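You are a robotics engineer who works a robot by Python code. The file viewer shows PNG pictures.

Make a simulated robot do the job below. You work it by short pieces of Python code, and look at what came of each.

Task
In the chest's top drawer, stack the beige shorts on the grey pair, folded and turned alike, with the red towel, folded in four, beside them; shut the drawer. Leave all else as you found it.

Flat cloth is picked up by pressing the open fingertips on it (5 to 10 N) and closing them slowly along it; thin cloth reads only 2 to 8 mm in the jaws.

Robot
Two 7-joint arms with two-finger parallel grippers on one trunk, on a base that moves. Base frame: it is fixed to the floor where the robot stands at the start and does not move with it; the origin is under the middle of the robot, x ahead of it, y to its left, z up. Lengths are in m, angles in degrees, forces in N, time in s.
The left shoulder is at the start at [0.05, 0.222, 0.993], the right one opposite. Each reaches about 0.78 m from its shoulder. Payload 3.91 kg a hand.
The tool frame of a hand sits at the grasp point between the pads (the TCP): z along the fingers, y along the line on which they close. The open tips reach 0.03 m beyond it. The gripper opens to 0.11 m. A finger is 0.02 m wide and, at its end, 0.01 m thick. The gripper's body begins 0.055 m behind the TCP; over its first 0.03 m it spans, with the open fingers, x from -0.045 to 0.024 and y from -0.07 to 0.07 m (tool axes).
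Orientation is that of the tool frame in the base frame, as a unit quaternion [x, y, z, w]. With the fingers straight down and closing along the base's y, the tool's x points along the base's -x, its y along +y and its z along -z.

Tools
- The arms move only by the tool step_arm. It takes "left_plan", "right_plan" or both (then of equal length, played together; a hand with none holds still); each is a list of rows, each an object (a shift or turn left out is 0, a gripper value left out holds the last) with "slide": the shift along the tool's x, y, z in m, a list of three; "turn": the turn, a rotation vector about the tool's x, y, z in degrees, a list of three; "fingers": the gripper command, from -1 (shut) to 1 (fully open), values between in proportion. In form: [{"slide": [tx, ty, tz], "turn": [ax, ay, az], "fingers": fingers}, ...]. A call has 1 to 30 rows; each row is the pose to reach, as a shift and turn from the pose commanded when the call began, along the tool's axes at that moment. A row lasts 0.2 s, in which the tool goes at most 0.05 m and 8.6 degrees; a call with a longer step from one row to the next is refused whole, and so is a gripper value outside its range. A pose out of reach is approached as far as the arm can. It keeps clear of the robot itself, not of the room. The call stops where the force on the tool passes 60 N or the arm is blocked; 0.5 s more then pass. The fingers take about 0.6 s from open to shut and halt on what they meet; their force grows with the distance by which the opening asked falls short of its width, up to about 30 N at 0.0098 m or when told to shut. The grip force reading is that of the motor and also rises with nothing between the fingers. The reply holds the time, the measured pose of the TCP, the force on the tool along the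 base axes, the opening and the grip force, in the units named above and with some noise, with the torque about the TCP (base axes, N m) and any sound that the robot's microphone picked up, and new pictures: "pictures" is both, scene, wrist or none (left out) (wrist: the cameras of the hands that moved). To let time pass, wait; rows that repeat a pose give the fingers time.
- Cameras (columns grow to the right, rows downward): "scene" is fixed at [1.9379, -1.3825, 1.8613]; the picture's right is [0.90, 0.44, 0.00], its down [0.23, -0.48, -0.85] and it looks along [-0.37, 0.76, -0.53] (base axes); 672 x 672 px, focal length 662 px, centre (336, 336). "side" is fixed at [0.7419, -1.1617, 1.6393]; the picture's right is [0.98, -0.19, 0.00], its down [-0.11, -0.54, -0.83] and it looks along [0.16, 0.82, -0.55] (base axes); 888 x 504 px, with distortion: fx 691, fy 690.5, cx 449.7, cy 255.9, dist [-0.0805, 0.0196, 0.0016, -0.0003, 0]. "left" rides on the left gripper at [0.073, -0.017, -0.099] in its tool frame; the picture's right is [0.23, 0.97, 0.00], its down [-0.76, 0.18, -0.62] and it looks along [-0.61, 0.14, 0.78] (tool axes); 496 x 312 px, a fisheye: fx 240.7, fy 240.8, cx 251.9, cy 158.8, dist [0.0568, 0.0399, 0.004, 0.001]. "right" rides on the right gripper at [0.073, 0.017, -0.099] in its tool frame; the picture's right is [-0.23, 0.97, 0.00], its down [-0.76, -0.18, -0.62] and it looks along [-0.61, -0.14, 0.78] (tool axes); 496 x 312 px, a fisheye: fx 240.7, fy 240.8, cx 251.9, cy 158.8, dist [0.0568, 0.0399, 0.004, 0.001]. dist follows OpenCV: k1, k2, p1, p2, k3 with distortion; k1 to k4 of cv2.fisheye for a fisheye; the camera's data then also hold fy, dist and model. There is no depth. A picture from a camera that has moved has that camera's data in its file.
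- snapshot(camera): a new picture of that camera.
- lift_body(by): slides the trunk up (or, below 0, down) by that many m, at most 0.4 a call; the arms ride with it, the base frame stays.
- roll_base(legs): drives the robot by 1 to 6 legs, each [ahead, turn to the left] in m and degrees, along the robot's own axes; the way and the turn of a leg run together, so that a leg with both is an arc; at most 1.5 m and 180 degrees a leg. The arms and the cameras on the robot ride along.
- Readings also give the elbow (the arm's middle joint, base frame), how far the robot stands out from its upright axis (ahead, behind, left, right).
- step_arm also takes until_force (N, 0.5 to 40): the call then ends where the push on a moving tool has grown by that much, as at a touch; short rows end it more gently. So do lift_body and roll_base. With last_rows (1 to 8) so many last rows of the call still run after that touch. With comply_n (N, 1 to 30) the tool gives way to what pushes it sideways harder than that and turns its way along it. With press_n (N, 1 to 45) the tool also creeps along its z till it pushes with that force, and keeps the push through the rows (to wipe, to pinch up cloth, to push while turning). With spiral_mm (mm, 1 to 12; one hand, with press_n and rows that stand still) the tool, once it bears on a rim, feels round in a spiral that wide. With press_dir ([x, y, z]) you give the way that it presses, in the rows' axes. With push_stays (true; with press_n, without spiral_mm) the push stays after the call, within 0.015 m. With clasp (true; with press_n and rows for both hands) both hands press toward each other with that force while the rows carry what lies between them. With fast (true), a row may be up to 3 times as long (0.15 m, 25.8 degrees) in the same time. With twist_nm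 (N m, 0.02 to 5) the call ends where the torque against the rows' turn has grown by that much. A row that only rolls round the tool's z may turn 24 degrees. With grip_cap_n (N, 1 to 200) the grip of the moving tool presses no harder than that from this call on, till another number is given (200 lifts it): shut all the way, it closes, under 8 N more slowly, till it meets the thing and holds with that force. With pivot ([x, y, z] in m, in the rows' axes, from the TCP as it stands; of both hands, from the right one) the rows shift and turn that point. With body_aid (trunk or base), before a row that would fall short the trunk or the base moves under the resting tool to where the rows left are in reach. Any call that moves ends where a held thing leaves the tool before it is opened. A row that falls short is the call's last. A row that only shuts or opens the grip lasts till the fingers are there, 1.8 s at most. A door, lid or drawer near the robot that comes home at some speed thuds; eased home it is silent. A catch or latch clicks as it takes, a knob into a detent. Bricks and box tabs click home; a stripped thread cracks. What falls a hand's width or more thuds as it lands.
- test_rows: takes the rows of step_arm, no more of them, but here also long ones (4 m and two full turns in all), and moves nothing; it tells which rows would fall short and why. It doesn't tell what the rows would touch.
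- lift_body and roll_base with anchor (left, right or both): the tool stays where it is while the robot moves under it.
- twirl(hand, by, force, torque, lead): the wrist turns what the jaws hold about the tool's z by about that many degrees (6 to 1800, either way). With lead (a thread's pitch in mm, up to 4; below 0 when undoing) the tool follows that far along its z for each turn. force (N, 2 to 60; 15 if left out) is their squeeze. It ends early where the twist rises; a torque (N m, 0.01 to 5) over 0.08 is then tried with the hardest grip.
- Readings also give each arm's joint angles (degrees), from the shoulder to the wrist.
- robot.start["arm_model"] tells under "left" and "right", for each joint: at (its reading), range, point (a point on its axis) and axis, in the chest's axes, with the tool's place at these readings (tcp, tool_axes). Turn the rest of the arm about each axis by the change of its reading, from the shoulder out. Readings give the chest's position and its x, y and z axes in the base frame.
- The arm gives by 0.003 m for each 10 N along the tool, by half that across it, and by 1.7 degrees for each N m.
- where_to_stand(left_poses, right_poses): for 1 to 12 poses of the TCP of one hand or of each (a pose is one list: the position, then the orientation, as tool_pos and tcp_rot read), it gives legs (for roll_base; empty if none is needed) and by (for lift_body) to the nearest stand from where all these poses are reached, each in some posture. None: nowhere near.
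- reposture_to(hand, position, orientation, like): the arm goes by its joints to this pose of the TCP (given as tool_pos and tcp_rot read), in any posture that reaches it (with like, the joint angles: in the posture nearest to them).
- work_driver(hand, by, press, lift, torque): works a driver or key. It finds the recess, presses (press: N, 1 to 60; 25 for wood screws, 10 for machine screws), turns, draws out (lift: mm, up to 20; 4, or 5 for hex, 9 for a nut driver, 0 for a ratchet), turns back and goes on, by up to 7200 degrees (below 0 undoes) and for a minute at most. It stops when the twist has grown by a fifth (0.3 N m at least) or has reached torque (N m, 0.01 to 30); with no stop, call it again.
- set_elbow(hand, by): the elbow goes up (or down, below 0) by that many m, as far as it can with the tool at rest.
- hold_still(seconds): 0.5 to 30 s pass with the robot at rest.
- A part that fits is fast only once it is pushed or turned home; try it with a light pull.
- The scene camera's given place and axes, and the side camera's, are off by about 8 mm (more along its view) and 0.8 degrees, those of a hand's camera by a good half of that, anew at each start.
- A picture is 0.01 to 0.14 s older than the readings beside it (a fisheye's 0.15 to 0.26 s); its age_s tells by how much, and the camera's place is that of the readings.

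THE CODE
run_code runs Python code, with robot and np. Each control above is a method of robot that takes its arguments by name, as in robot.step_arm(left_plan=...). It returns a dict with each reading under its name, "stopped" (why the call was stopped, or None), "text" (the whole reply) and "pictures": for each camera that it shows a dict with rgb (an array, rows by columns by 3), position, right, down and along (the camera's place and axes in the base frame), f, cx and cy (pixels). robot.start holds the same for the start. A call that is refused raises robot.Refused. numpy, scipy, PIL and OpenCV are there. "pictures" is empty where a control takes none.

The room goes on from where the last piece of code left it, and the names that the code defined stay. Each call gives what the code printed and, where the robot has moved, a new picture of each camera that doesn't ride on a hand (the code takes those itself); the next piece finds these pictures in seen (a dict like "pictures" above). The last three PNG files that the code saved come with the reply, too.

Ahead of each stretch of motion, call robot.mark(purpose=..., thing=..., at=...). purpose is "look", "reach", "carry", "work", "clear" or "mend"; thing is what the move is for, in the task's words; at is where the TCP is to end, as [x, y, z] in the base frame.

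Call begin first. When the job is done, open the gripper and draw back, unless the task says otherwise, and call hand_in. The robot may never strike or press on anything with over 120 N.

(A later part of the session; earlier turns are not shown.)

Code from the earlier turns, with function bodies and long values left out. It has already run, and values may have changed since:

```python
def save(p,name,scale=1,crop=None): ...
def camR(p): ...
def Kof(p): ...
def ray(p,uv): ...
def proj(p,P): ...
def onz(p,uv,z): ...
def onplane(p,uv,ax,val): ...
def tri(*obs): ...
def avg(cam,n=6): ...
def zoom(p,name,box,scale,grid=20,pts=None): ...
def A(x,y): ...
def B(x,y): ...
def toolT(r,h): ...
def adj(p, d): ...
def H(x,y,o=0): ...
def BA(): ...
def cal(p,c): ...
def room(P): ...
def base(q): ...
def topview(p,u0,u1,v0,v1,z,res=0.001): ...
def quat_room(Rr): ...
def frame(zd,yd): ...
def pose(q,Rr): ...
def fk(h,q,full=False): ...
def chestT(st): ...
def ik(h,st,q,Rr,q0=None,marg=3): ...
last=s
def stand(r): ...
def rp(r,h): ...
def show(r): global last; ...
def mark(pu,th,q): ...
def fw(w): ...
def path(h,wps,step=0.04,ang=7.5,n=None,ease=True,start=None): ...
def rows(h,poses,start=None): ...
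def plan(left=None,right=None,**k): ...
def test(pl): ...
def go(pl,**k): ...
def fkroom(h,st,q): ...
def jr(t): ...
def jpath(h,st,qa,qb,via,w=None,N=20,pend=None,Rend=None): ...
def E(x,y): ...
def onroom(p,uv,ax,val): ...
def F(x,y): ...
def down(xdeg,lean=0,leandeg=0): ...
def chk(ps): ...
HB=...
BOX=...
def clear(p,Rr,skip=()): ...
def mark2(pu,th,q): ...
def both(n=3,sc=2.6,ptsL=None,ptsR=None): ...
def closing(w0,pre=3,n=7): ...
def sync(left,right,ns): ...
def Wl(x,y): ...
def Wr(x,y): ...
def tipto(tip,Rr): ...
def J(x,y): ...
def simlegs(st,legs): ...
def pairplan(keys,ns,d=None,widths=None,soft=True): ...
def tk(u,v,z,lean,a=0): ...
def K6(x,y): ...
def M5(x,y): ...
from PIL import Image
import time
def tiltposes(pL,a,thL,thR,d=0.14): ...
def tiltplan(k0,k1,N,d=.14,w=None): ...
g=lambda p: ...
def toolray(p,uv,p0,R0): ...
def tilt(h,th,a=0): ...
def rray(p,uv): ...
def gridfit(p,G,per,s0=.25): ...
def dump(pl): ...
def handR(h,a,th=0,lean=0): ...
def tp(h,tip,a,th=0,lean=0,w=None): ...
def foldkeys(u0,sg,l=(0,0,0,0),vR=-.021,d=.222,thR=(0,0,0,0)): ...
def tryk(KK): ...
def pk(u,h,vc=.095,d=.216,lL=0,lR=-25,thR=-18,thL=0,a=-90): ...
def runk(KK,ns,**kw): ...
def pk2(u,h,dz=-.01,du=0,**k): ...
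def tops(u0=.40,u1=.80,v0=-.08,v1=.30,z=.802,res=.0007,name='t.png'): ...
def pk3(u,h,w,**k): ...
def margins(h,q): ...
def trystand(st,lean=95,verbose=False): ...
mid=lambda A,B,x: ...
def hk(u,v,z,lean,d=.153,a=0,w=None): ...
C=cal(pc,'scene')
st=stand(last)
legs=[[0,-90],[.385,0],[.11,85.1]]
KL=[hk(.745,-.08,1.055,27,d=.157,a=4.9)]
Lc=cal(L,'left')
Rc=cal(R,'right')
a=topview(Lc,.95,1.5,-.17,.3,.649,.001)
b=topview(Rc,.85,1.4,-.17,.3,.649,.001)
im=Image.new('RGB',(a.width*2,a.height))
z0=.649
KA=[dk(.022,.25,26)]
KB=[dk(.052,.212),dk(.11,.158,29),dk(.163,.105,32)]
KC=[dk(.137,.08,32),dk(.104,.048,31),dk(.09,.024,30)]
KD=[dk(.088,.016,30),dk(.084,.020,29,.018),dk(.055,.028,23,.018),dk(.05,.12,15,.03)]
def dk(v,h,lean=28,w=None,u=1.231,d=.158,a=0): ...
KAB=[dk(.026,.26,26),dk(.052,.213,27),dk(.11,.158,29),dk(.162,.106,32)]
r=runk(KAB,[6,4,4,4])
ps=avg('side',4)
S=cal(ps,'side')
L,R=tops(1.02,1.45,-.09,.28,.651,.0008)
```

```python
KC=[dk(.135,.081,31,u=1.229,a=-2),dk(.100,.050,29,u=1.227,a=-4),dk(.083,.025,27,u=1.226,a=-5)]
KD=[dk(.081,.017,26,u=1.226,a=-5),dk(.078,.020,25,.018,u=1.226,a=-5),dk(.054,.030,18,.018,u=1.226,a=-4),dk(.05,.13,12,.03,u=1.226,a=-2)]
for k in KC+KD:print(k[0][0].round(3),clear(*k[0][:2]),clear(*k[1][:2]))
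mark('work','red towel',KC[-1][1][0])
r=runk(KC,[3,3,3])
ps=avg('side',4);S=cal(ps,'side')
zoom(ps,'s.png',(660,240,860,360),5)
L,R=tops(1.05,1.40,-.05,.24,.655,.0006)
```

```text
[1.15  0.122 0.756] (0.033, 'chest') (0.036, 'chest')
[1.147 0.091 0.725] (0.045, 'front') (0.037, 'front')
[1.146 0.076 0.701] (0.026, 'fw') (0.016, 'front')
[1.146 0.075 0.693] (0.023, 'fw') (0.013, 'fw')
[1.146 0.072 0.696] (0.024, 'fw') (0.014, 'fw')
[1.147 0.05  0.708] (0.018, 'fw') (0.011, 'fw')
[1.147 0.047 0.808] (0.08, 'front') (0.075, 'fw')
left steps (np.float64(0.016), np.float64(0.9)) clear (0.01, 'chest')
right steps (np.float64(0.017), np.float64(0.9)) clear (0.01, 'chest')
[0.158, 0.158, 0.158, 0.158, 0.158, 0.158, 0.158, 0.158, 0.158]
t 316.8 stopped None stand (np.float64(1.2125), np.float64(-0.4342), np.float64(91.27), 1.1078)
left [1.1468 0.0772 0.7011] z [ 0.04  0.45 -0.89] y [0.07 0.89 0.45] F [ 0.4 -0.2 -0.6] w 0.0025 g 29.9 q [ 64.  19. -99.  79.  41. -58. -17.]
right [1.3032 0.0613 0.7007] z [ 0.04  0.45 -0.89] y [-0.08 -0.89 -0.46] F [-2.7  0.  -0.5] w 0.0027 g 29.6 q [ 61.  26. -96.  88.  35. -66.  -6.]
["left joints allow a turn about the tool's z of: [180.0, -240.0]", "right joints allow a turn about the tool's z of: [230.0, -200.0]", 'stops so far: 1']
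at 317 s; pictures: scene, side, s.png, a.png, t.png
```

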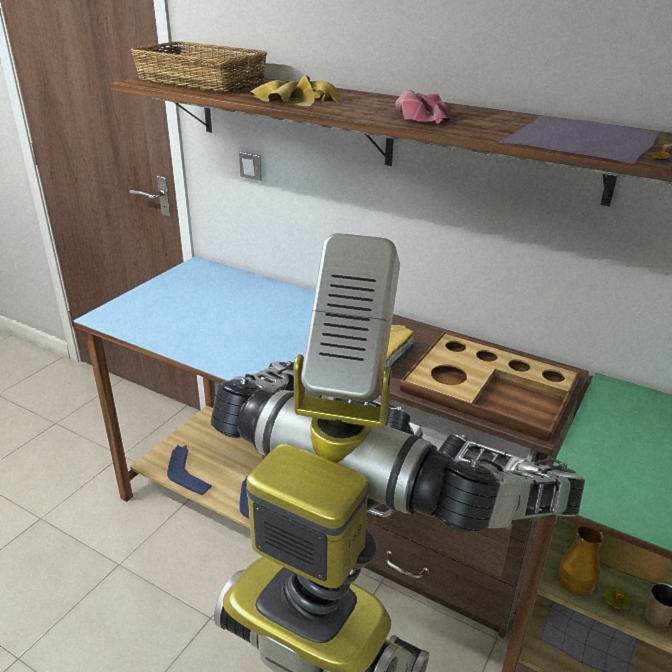

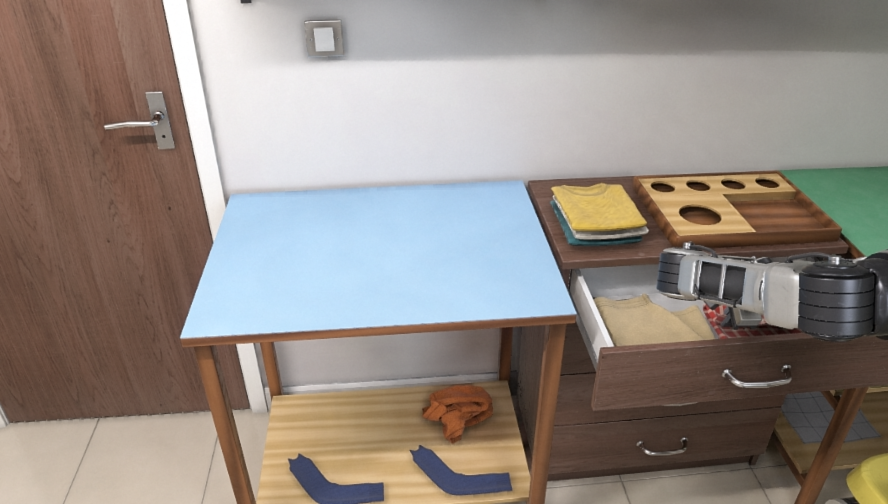

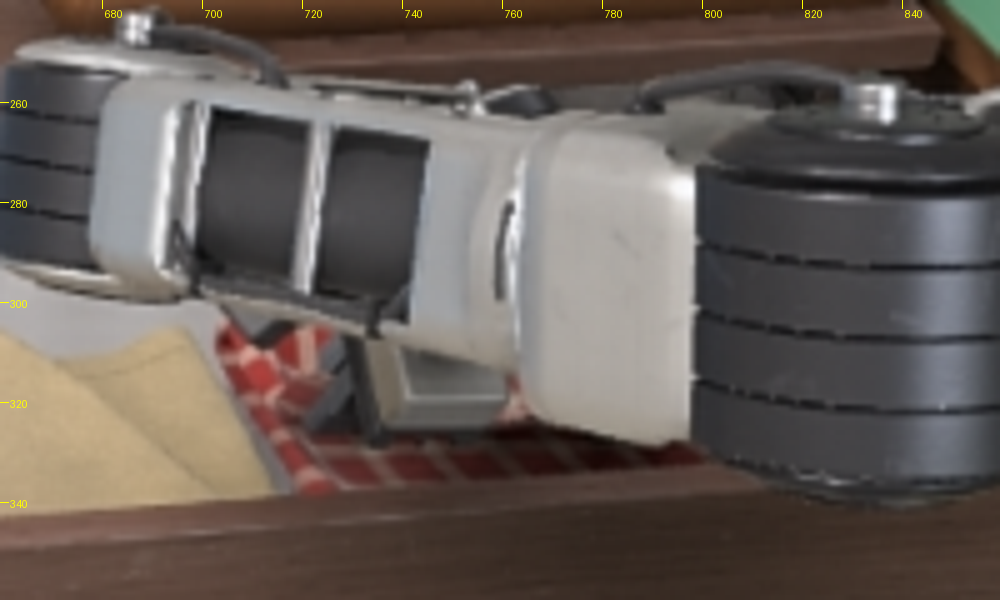

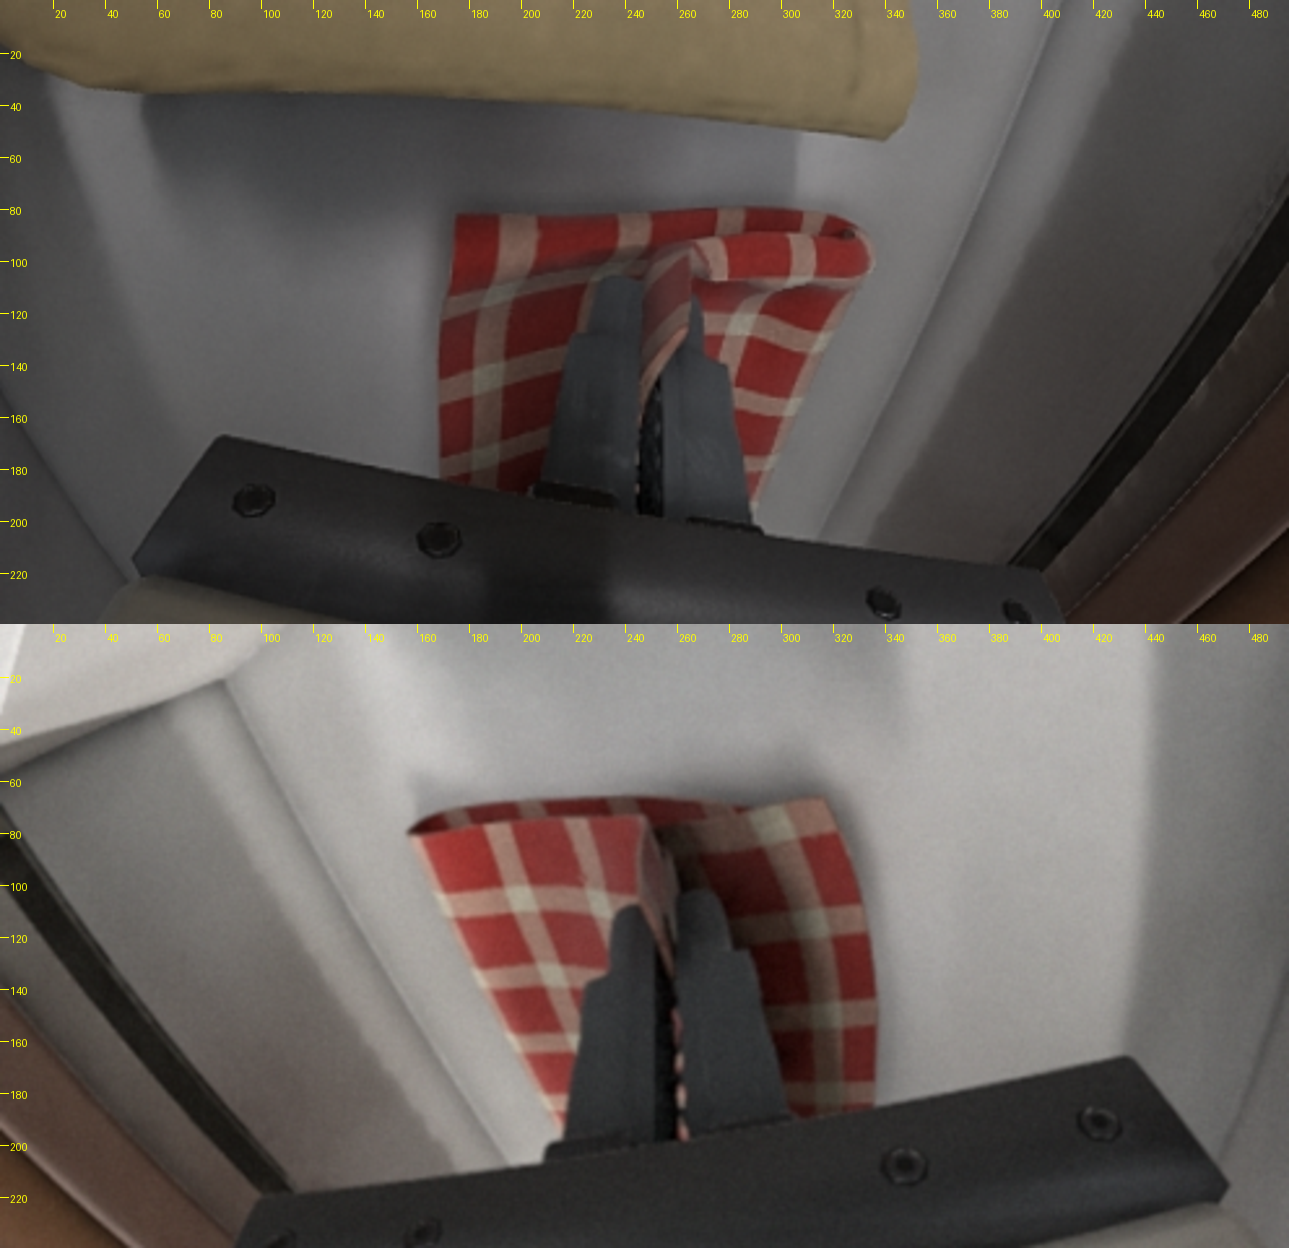

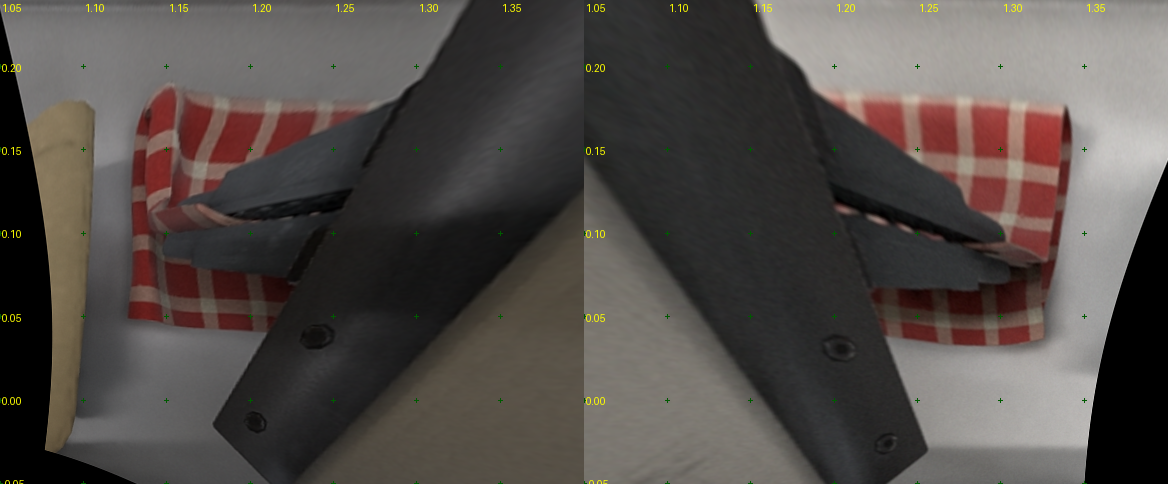

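```python
def up(k,dl): return ((k[0][0]+[0,0,dl],k[0][1],k[0][2]),k[1])
KD=[up(dk(.080,.016,26,u=1.226,a=-5),.005),up(dk(.077,.019,25,.018,u=1.226,a=-5),.005),up(dk(.052,.027,18,.018,u=1.226,a=-4),.006),dk(.05,.20,10,.03,u=1.226,a=-2,d=.17)]
mark('clear','red towel',KD[-1][1][0])
r=runk(KD,[1,3,3,6])
ps=avg('side',4);S=cal(ps,'side')
zoom(ps,'s.png',(570,240,860,360),4)
L,R=tops(1.02,1.42,-.07,.25,.662,.0007)
```

```text
left steps (np.float64(0.043), np.float64(2.4)) clear (0.018, 'fw')
right steps (np.float64(0.044), np.float64(2.4)) clear (0.007, 'fw')
[0.158, 0.158, 0.158, 0.158, 0.158, 0.158, 0.158, 0.159, 0.16, 0.162, 0.164, 0.167, 0.17]
t 319.9 stopped None stand (np.float64(1.2125), np.float64(-0.4342), np.float64(91.27), 1.1083)
left [1.1406 0.0465 0.8785] z [ 0.    0.18 -0.98] y [0.04 0.98 0.18] F [-0.1 -1.4 -1.7] w 0.0295 g 0.1 q [ 82.  23. -88.  92.  74. -85. -24.]
right [1.3101 0.0428 0.8793] z [ 0.01  0.17 -0.99] y [-0.04 -0.99 -0.17] F [-1.1 -0.3  0.2] w 0.0297 g 0.1 q [ 80.  32. -84.  98.  72. -88. -21.]
["left joints allow a turn about the tool's z of: [150.0, -210.0]", "right joints allow a turn about the tool's z of: [210.0, -150.0]", 'stops so far: 1']
at 320 s; pictures: scene, side, s.png, a.png, t.png
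```

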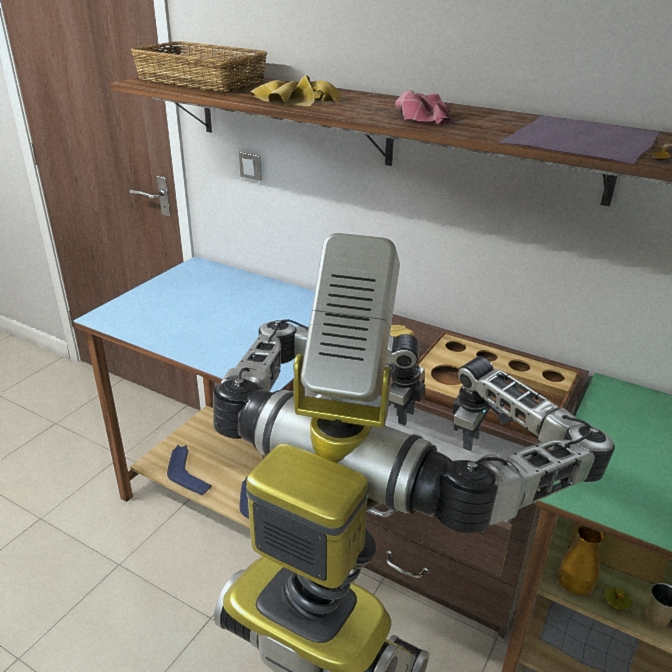

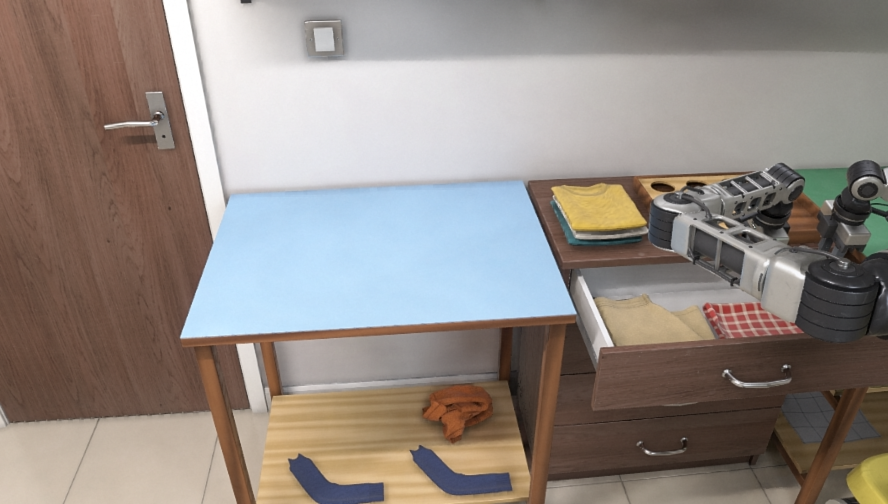

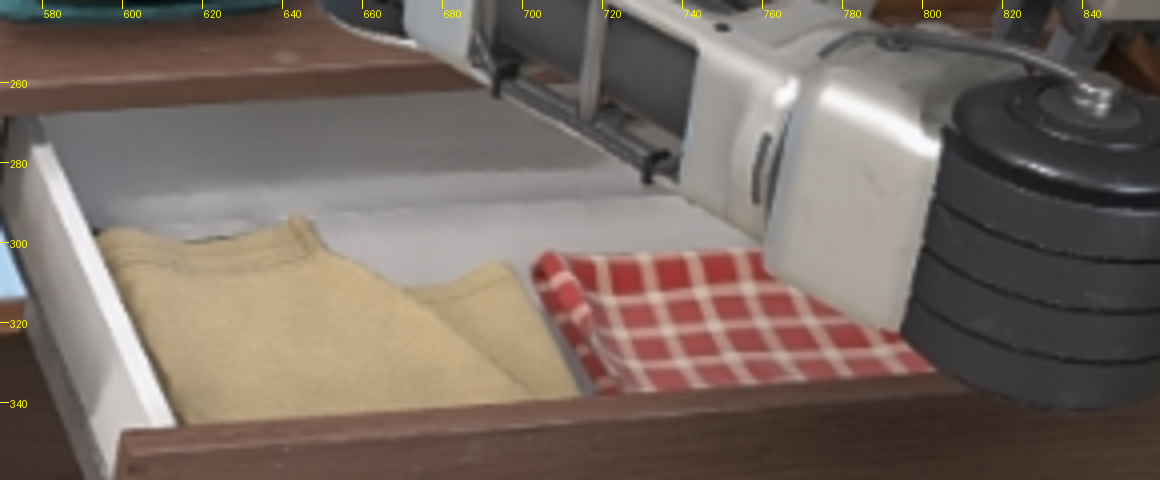

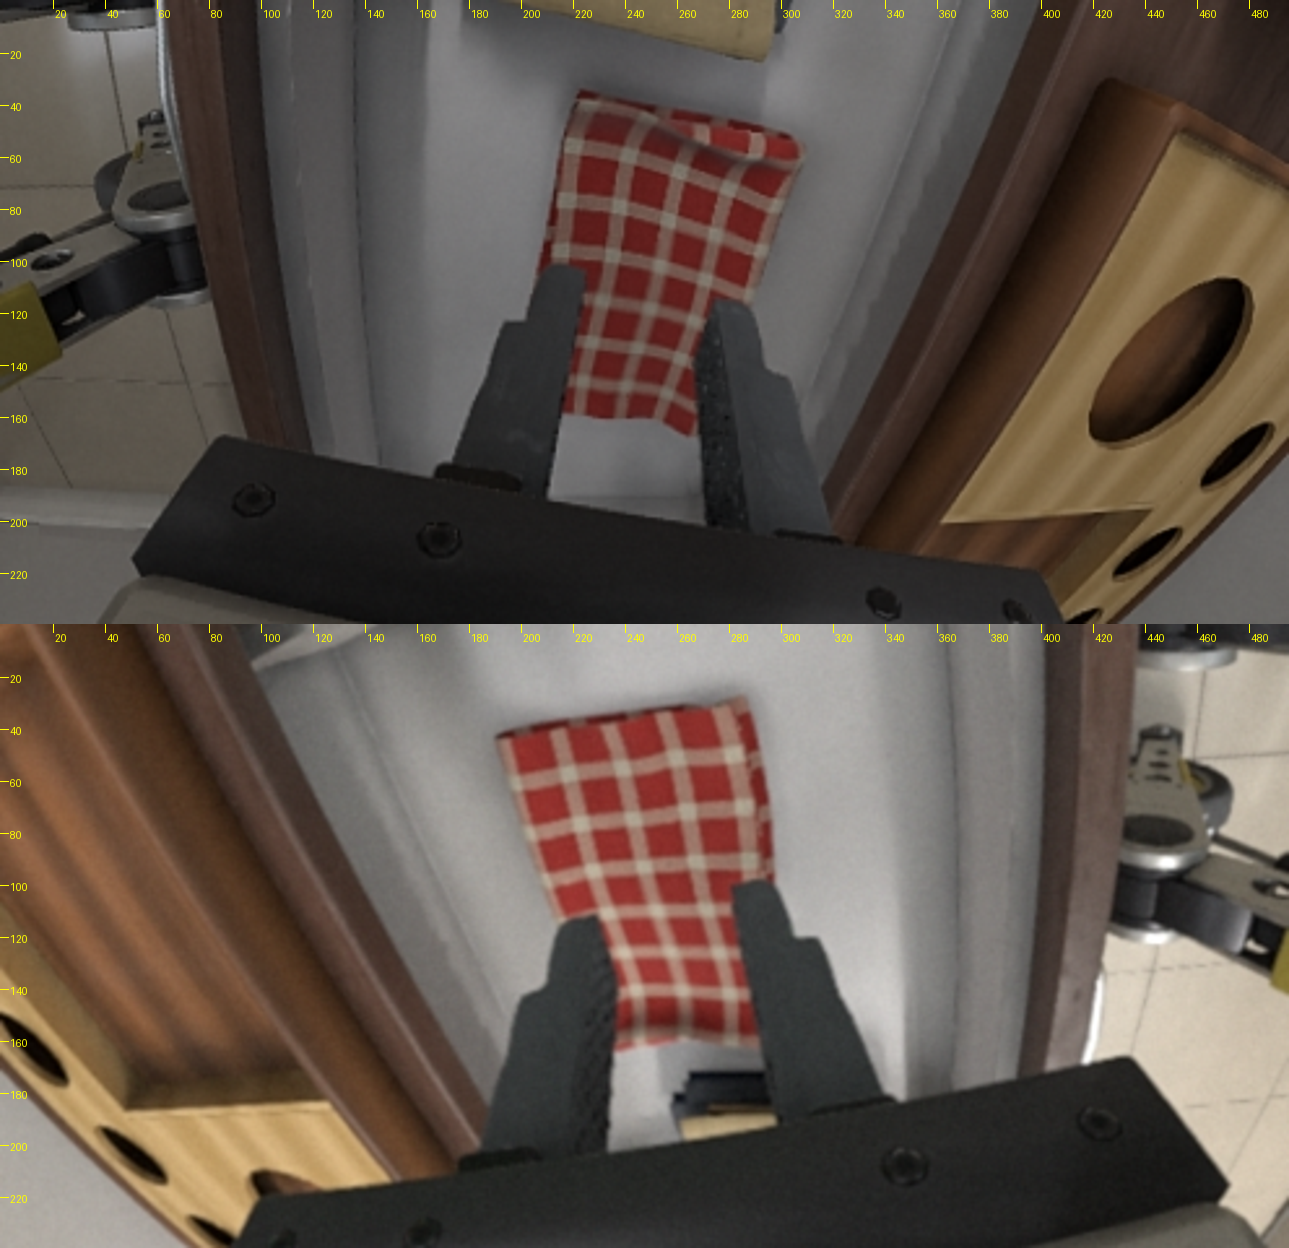

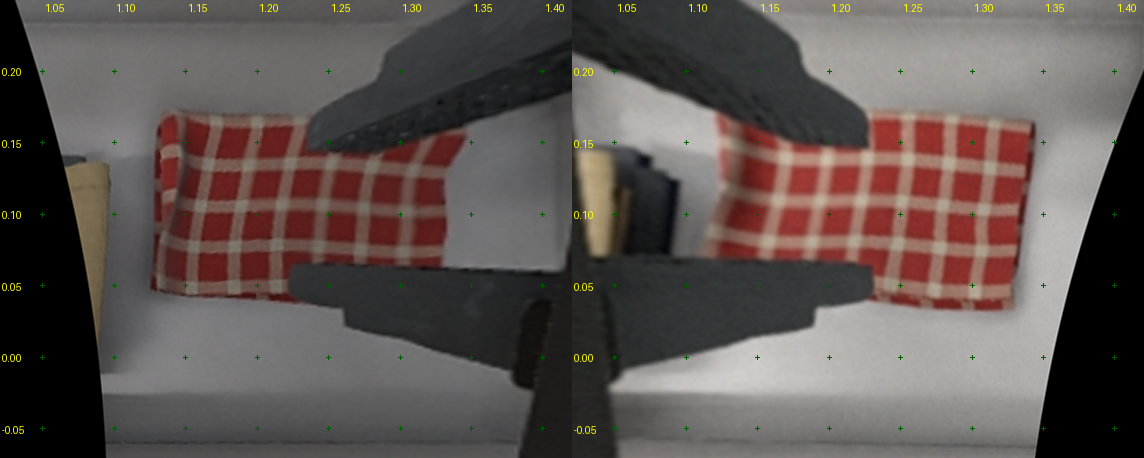

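```python
def pushpose(v,z,lean,xd,w=0,u=1.133):
    R_=down(xd,lean,90);return (np.array([u,v,z])-R_[:,2]*.03,R_,w)
for xd in(180,225,270,135,90):
    for l0 in(35,45):
        W_=[pushpose(-.10,.83,l0-8,(xd+178)/2+(xd-178)*.3),pushpose(-.108,.735,l0,xd),pushpose(.05,.735,l0+10,xd),pushpose(.20,.735,58,xd)]
        q=last['left_joint angles'];o=[]
        for w in W_:
            q,e1,e2=ik('left',stand(last),w[0],w[1],q0=q);o.append((q.round().astype(int).tolist(),round(max(e1,e2))))
        t=robot.test_rows(left_plan=rows('left',W_));print(xd,l0,t['text'][:160],o[1],o[3])
zoom(avg('right',6),'r.png',(225,140,325,210),9,grid=10)
```

```text
180 35 every row is in reach ([61, 28, -112, 129, 14, -93, 20], 0) ([68, 16, -108, 72, 6, -53, 13], 0)
180 45 every row is in reach ([59, 25, -119, 129, 0, -99, 25], 0) ([70, 15, -111, 72, 7, -53, 16], 0)
225 35 every row is in reach ([50, 31, -102, 129, 9, -96, 55], 0) ([61, 17, -96, 72, 1, -53, 50], 0)
225 45 every row is in reach ([47, 30, -108, 129, -7, -98, 58], 0) ([62, 17, -98, 72, 2, -53, 51], 0)
270 35 every row is in reach ([37, 32, -89, 129, 2, -97, 88], 0) ([53, 17, -83, 72, -4, -53, 84], 0)
270 45 every row is in reach ([32, 32, -92, 129, -15, -96, 89], 0) ([52, 17, -82, 72, -4, -53, 84], 0)
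135 35 every row is in reach ([71, 24, -121, 129, 19, -91, -15], 0) ([74, 13, -119, 72, 9, -52, -23], 0)
135 45 every row is in reach ([70, 19, -129, 129, 8, -98, -8], 0) ([77, 11, -124, 72, 12, -51, -19], 0)
90 35 every row is in reach ([79, 18, -129, 129, 23, -87, -51], 0) ([79, 10, -129, 72, 13, -51, -60], 0)
90 45 every row is in reach ([79, 11, -137, 129, 15, -96, -41], 0) ([82, 8, -134, 72, 15, -50, -56], 0)
at 320 s; pictures: scene, side, r.png
```

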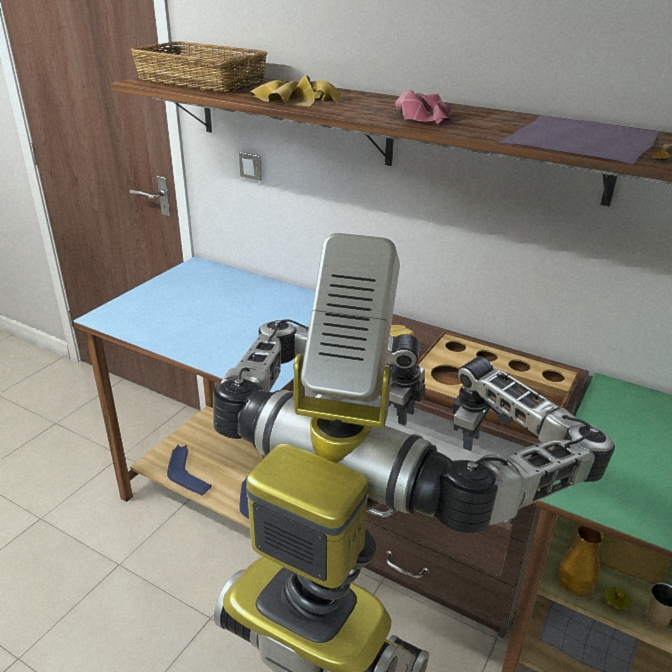

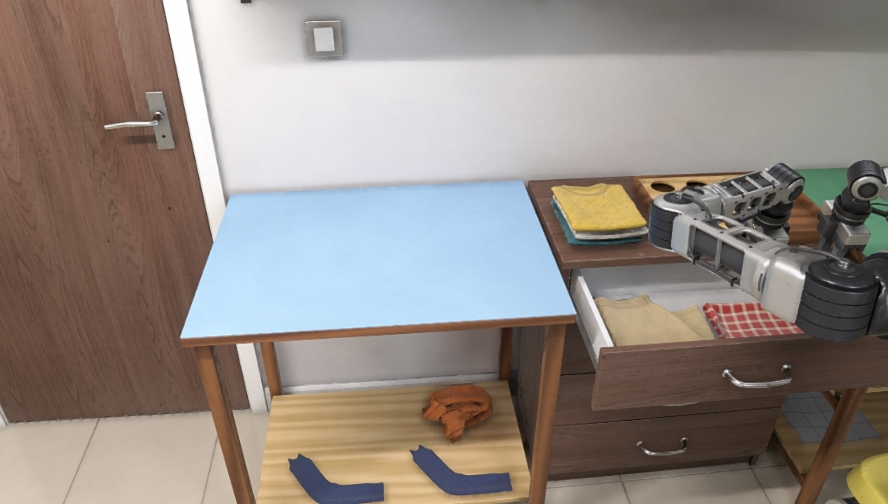

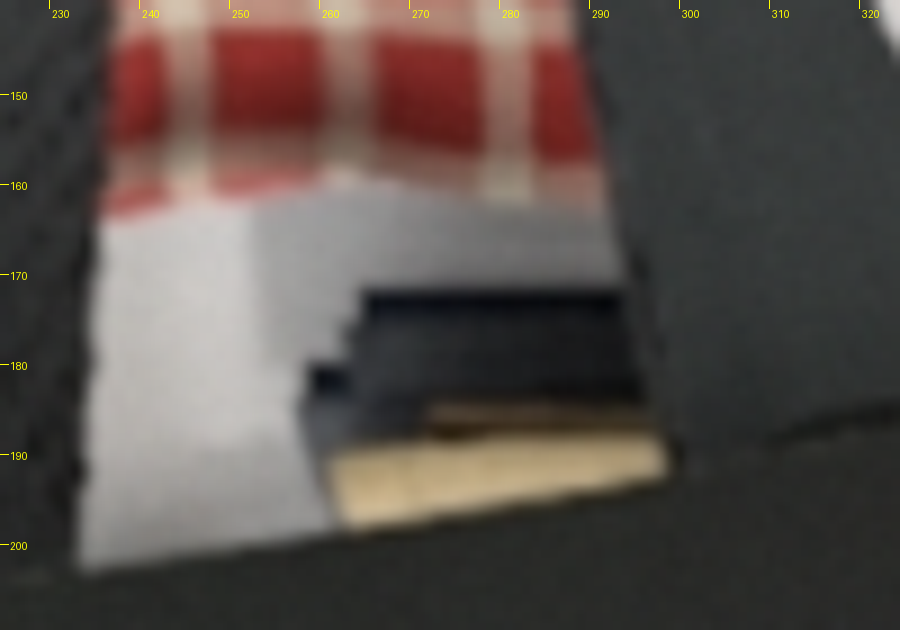

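```python
Lw=[pushpose(-.085,.835,28,180),pushpose(-.116,.775,38,180),pushpose(-.112,.738,40,180)]
Rw=[([1.36,-.02,.97],down(0,10,90),.08),([1.385,-.05,1.01],down(0,10,90)),([1.39,-.06,1.02],down(0,10,90))]
pl=sync(Lw,Rw,[5,3,2]);D=dump(pl)
t=robot.test_rows(**pl);print(t['text'])
if 'every row' in t['text']:
    mark('reach','top drawer',Lw[-1][0]);r=go(pl)
    ps=avg('side',4);zoom(ps,'s.png',(570,230,888,420),3.5)
    L,R=both()
```

```text
left steps (np.float64(0.038), np.float64(3.6)) clear (0.0, 'front')
right steps (np.float64(0.027), np.float64(0.4)) clear (0.113, 'front')
every row is in reach
t 322.3 stopped None stand (np.float64(1.2125), np.float64(-0.4342), np.float64(91.27), 1.1089)
left [ 1.1342 -0.1312  0.7611] z [-0.    0.64 -0.77] y [-0.01  0.77  0.64] F [-1.4 -1.8 -1.2] w 0.0 g 23.1 q [  65.   24. -119.  129.   11.  -96.   28.]
right [ 1.3902 -0.0602  1.0197] z [ 0.    0.18 -0.98] y [ 0.   -0.98 -0.18] F [-3.   0.7  1.4] w 0.0796 g 0.1 q [  92.   52.  -70.  125.   93. -104.  -17.]
["left joints allow a turn about the tool's z of: [240.0, -200.0]", "right joints allow a turn about the tool's z of: [190.0, -150.0]", 'stops so far: 1']
at 322 s; pictures: scene, side, s.png, a.png
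```

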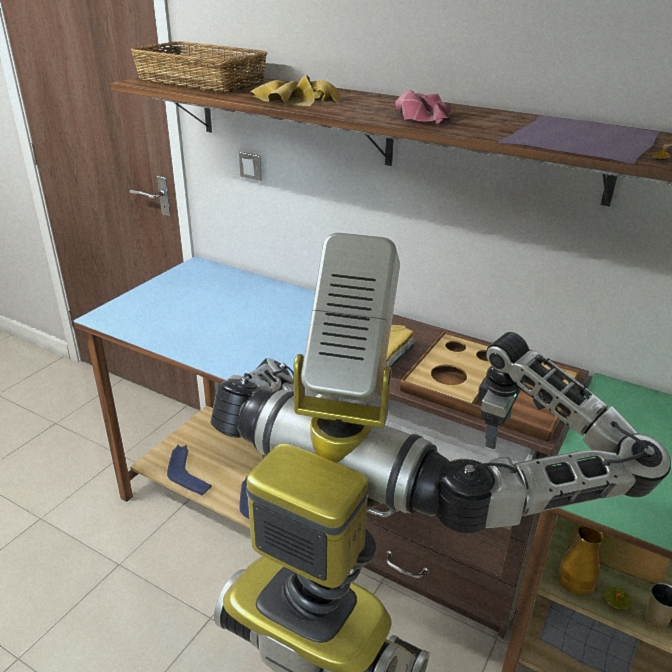

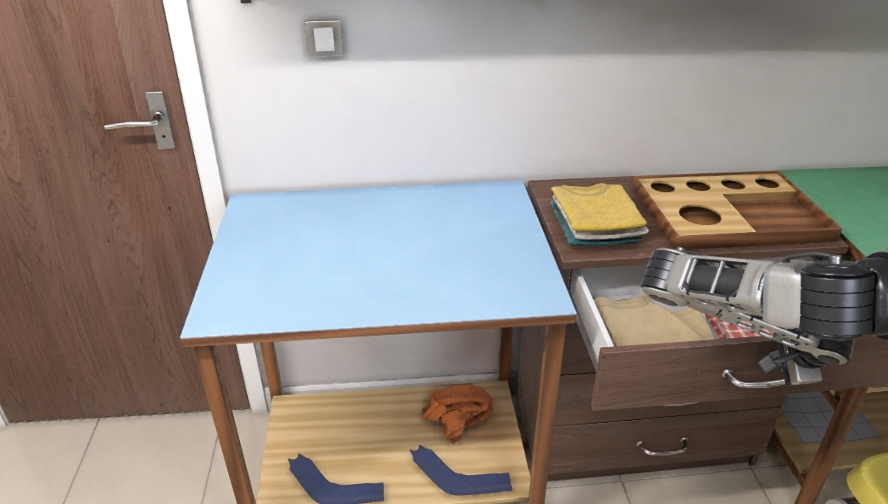

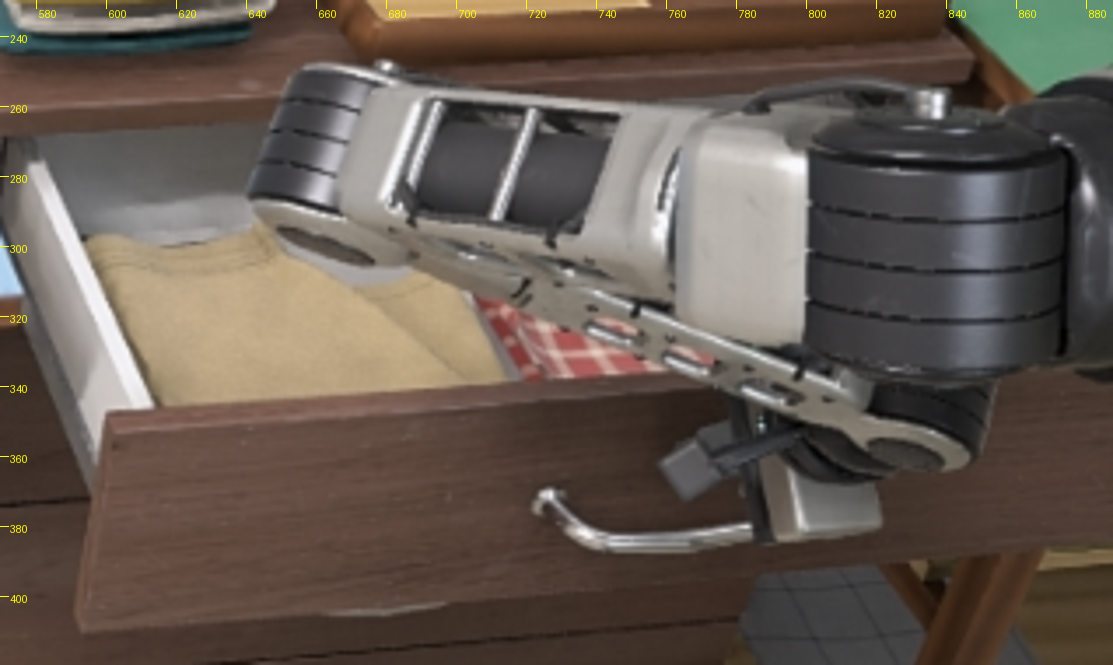

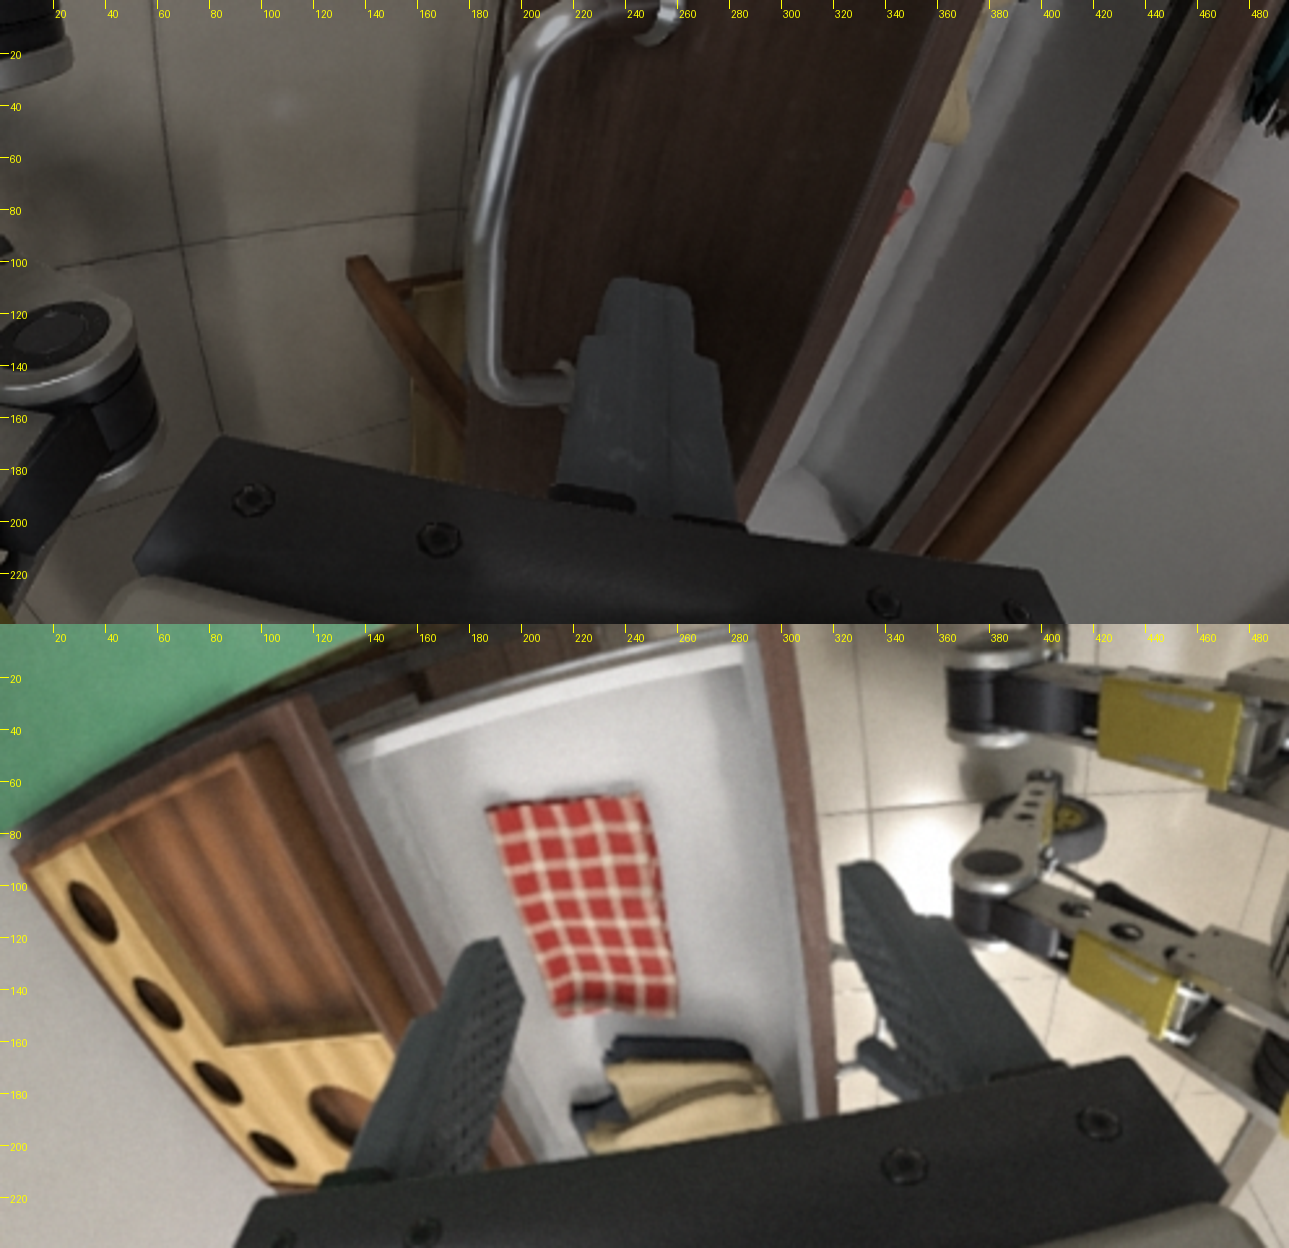

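```python
vs=[-.104,-.097,-.088,-.075,-.058,-.038,-.016,.007,.030,.053,.076,.098,.118,.135,.149,.159,.165]
Lp=[pushpose(v,.737,40+22*(v+.112)/.277,180) for v in vs]
pl={'left_plan':rows('left',Lp)}
t=robot.test_rows(**pl);print(t['text'])
if 'every row' in t['text']:
    mark('work','top drawer',Lp[-1][0]);r=go(pl)
    print([l for l in r['text'].split('\n') if 'sound' in l.lower() or 'heard' in l.lower()])
    L,R=both()
```

```text
every row is in reach
t 326.3 stopped None stand (np.float64(1.2125), np.float64(-0.4342), np.float64(91.27), 1.1077)
left [1.1327 0.1288 0.7496] z [-0.    0.88 -0.48] y [0.   0.48 0.88] F [ -8.1 -22.2  -1.5] w 0.0 g 23.5 q [  70.   17. -116.   82.    0.  -62.   24.]
right [ 1.39   -0.0614  1.02  ] z [ 0.    0.18 -0.98] y [ 0.   -0.98 -0.18] F [-2.7  0.   1. ] w 0.0796 g 0.0 q [  93.   53.  -72.  125.   93. -103.  -17.]
["left joints allow a turn about the tool's z of: [220.0, -220.0]", 'stops so far: 1']
[]
at 326 s; pictures: scene, side, a.png
```

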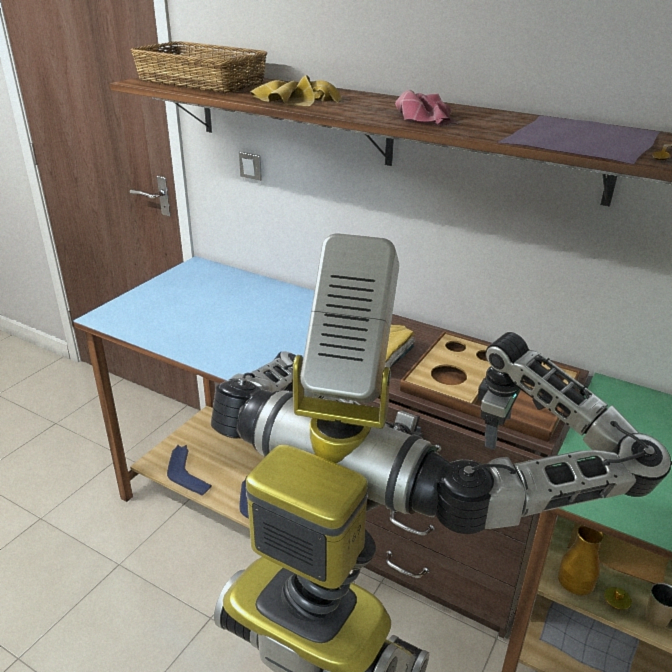

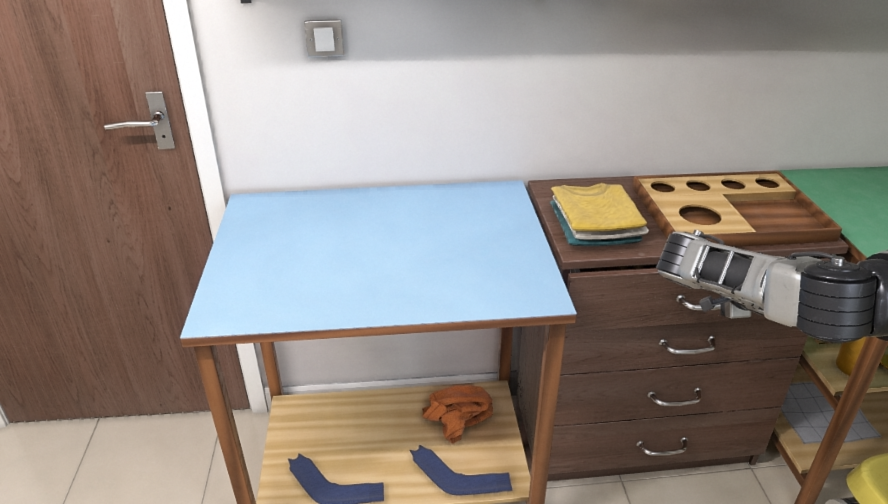

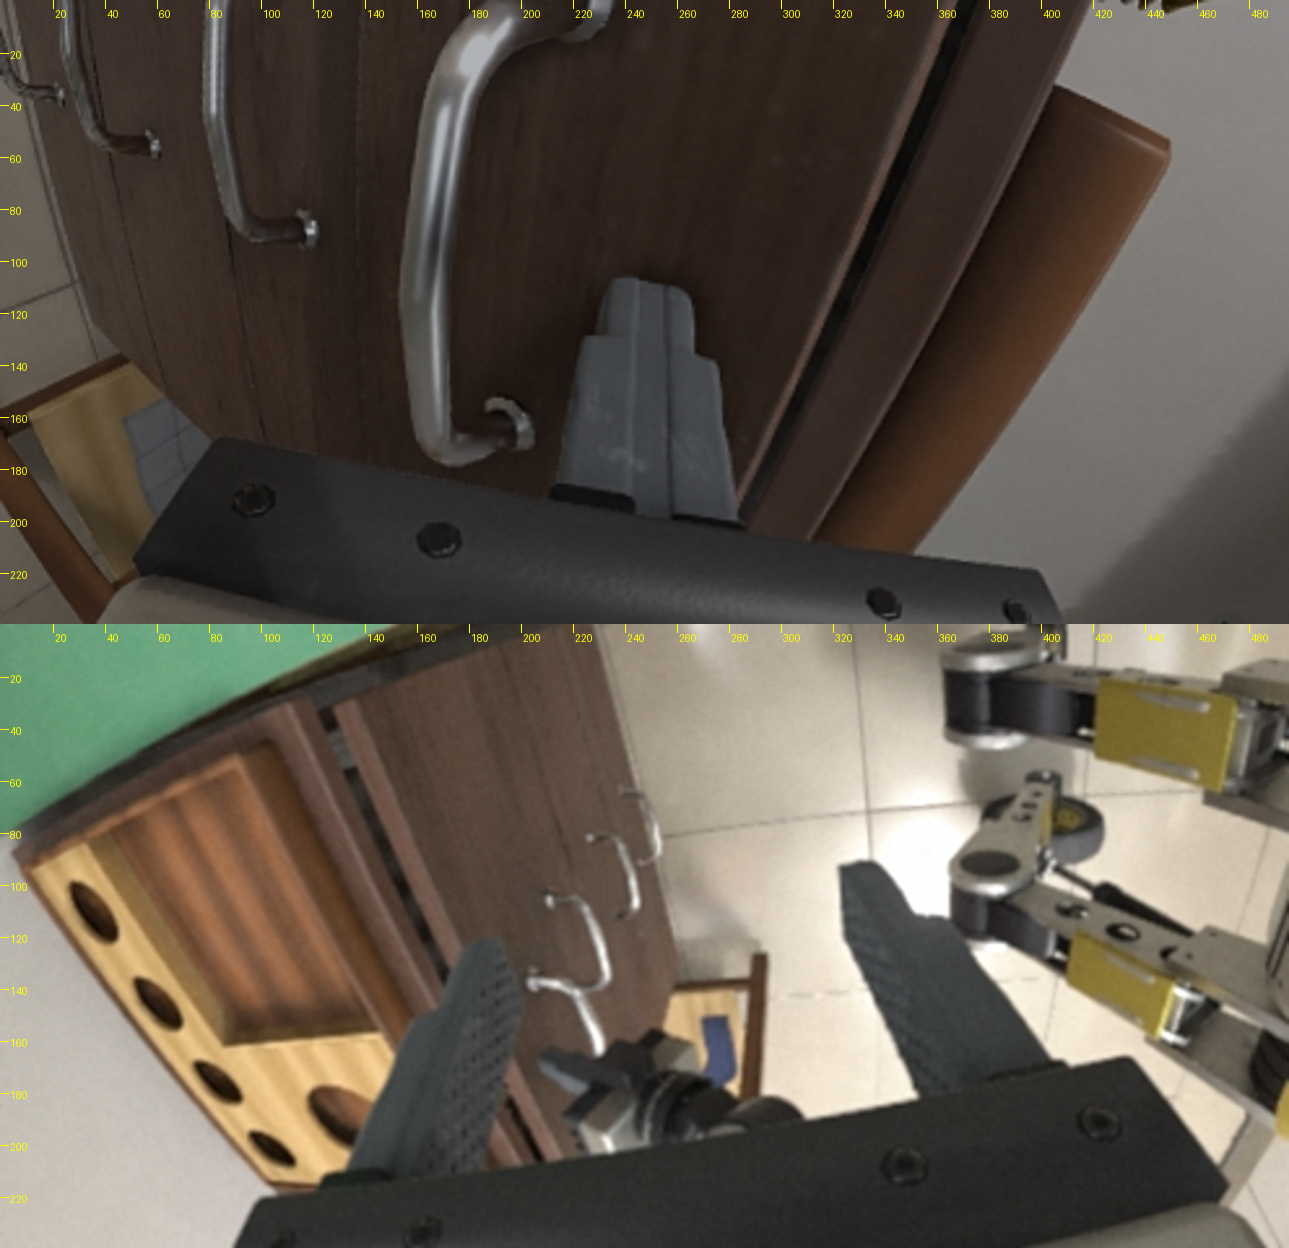

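```python
pL,RL=rp(last,'left')
pl={'left_plan':[{'slide':[float(x) for x in RL.T@np.array([0,.005*(i+1),0])]} for i in range(12)]}
mark('work','top drawer',pL+[0,.042,0])
r=go(pl,until_force=12)
p,R_=rp(last,'left');print('tip',(p+R_[:,2]*.03).round(4));print(r['text'][:600])
L,R=both()
```

```text
t 328.6 stopped stopped in row 9 (left hand): the force on the tool changed by as much as was asked; the commanded pose now lies on the row's line, as far along as the tool got stand (np.float64(1.2126), np.float64(-0.434), np.float64(91.27), 1.1091)
left [1.1331 0.1666 0.7491] z [-0.    0.88 -0.48] y [0.   0.48 0.88] F [-1.  -7.4  1.6] w 0.0 g 23.0 q [  70.   14. -115.   72.    2.  -55.   22.]
right [ 1.3905 -0.0604  1.0195] z [ 0.    0.18 -0.98] y [ 0.   -0.98 -0.18] F [-2.8 -0.9  1.1] w 0.0796 g 0.1 q [  92.   53.  -72.  125.   93. -103.  -17.]
["left joints allow a turn about the tool's z of: [220.0, -220.0]", 'heard: click', 'stops so far: 1', "stopped in row 9 (left hand): the force on the tool changed by as much as was asked; the commanded pose now lies on the row's line, as far along as the tool got"]
tip [1.133  0.1929 0.7347]
time: 328.6
left_tool_pos: [1.571, -0.0239, 0.7491]
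left_tcp_rot: [0.042, 0.859, 0.509, 0.024]
left_ft_force: [-1.7, -7.3, 1.6]
left_ft_torque: [0.26, -0.23, 0.13]
left_width: 0.0
left_grasp_force: 23.0
left_joint angles: [70.1, 13.8, -114.8, 71.8, 2.3, -54.8, 22.2]
left_elbow: [1.338, -0.289, 1.001]
right_tool_pos: [1.8047, -0.2752, 1.0195]
right_tcp_rot: [0.995, -0.048, 0.006, -0.09]
right_ft_force: [-2.9, -0.6, 1.1]
right_ft_torque: [0.13, -0.24, 0.02]
right_width: 0.0796
right_grasp_force: 0.1
right_joint angles: [92.5, 52.7, -71.6, 124.8, 92.9, -103.0, -17.4]
right_elbow: [2.053, -0.423,
at 329 s; pictures: scene, side, a.png
```

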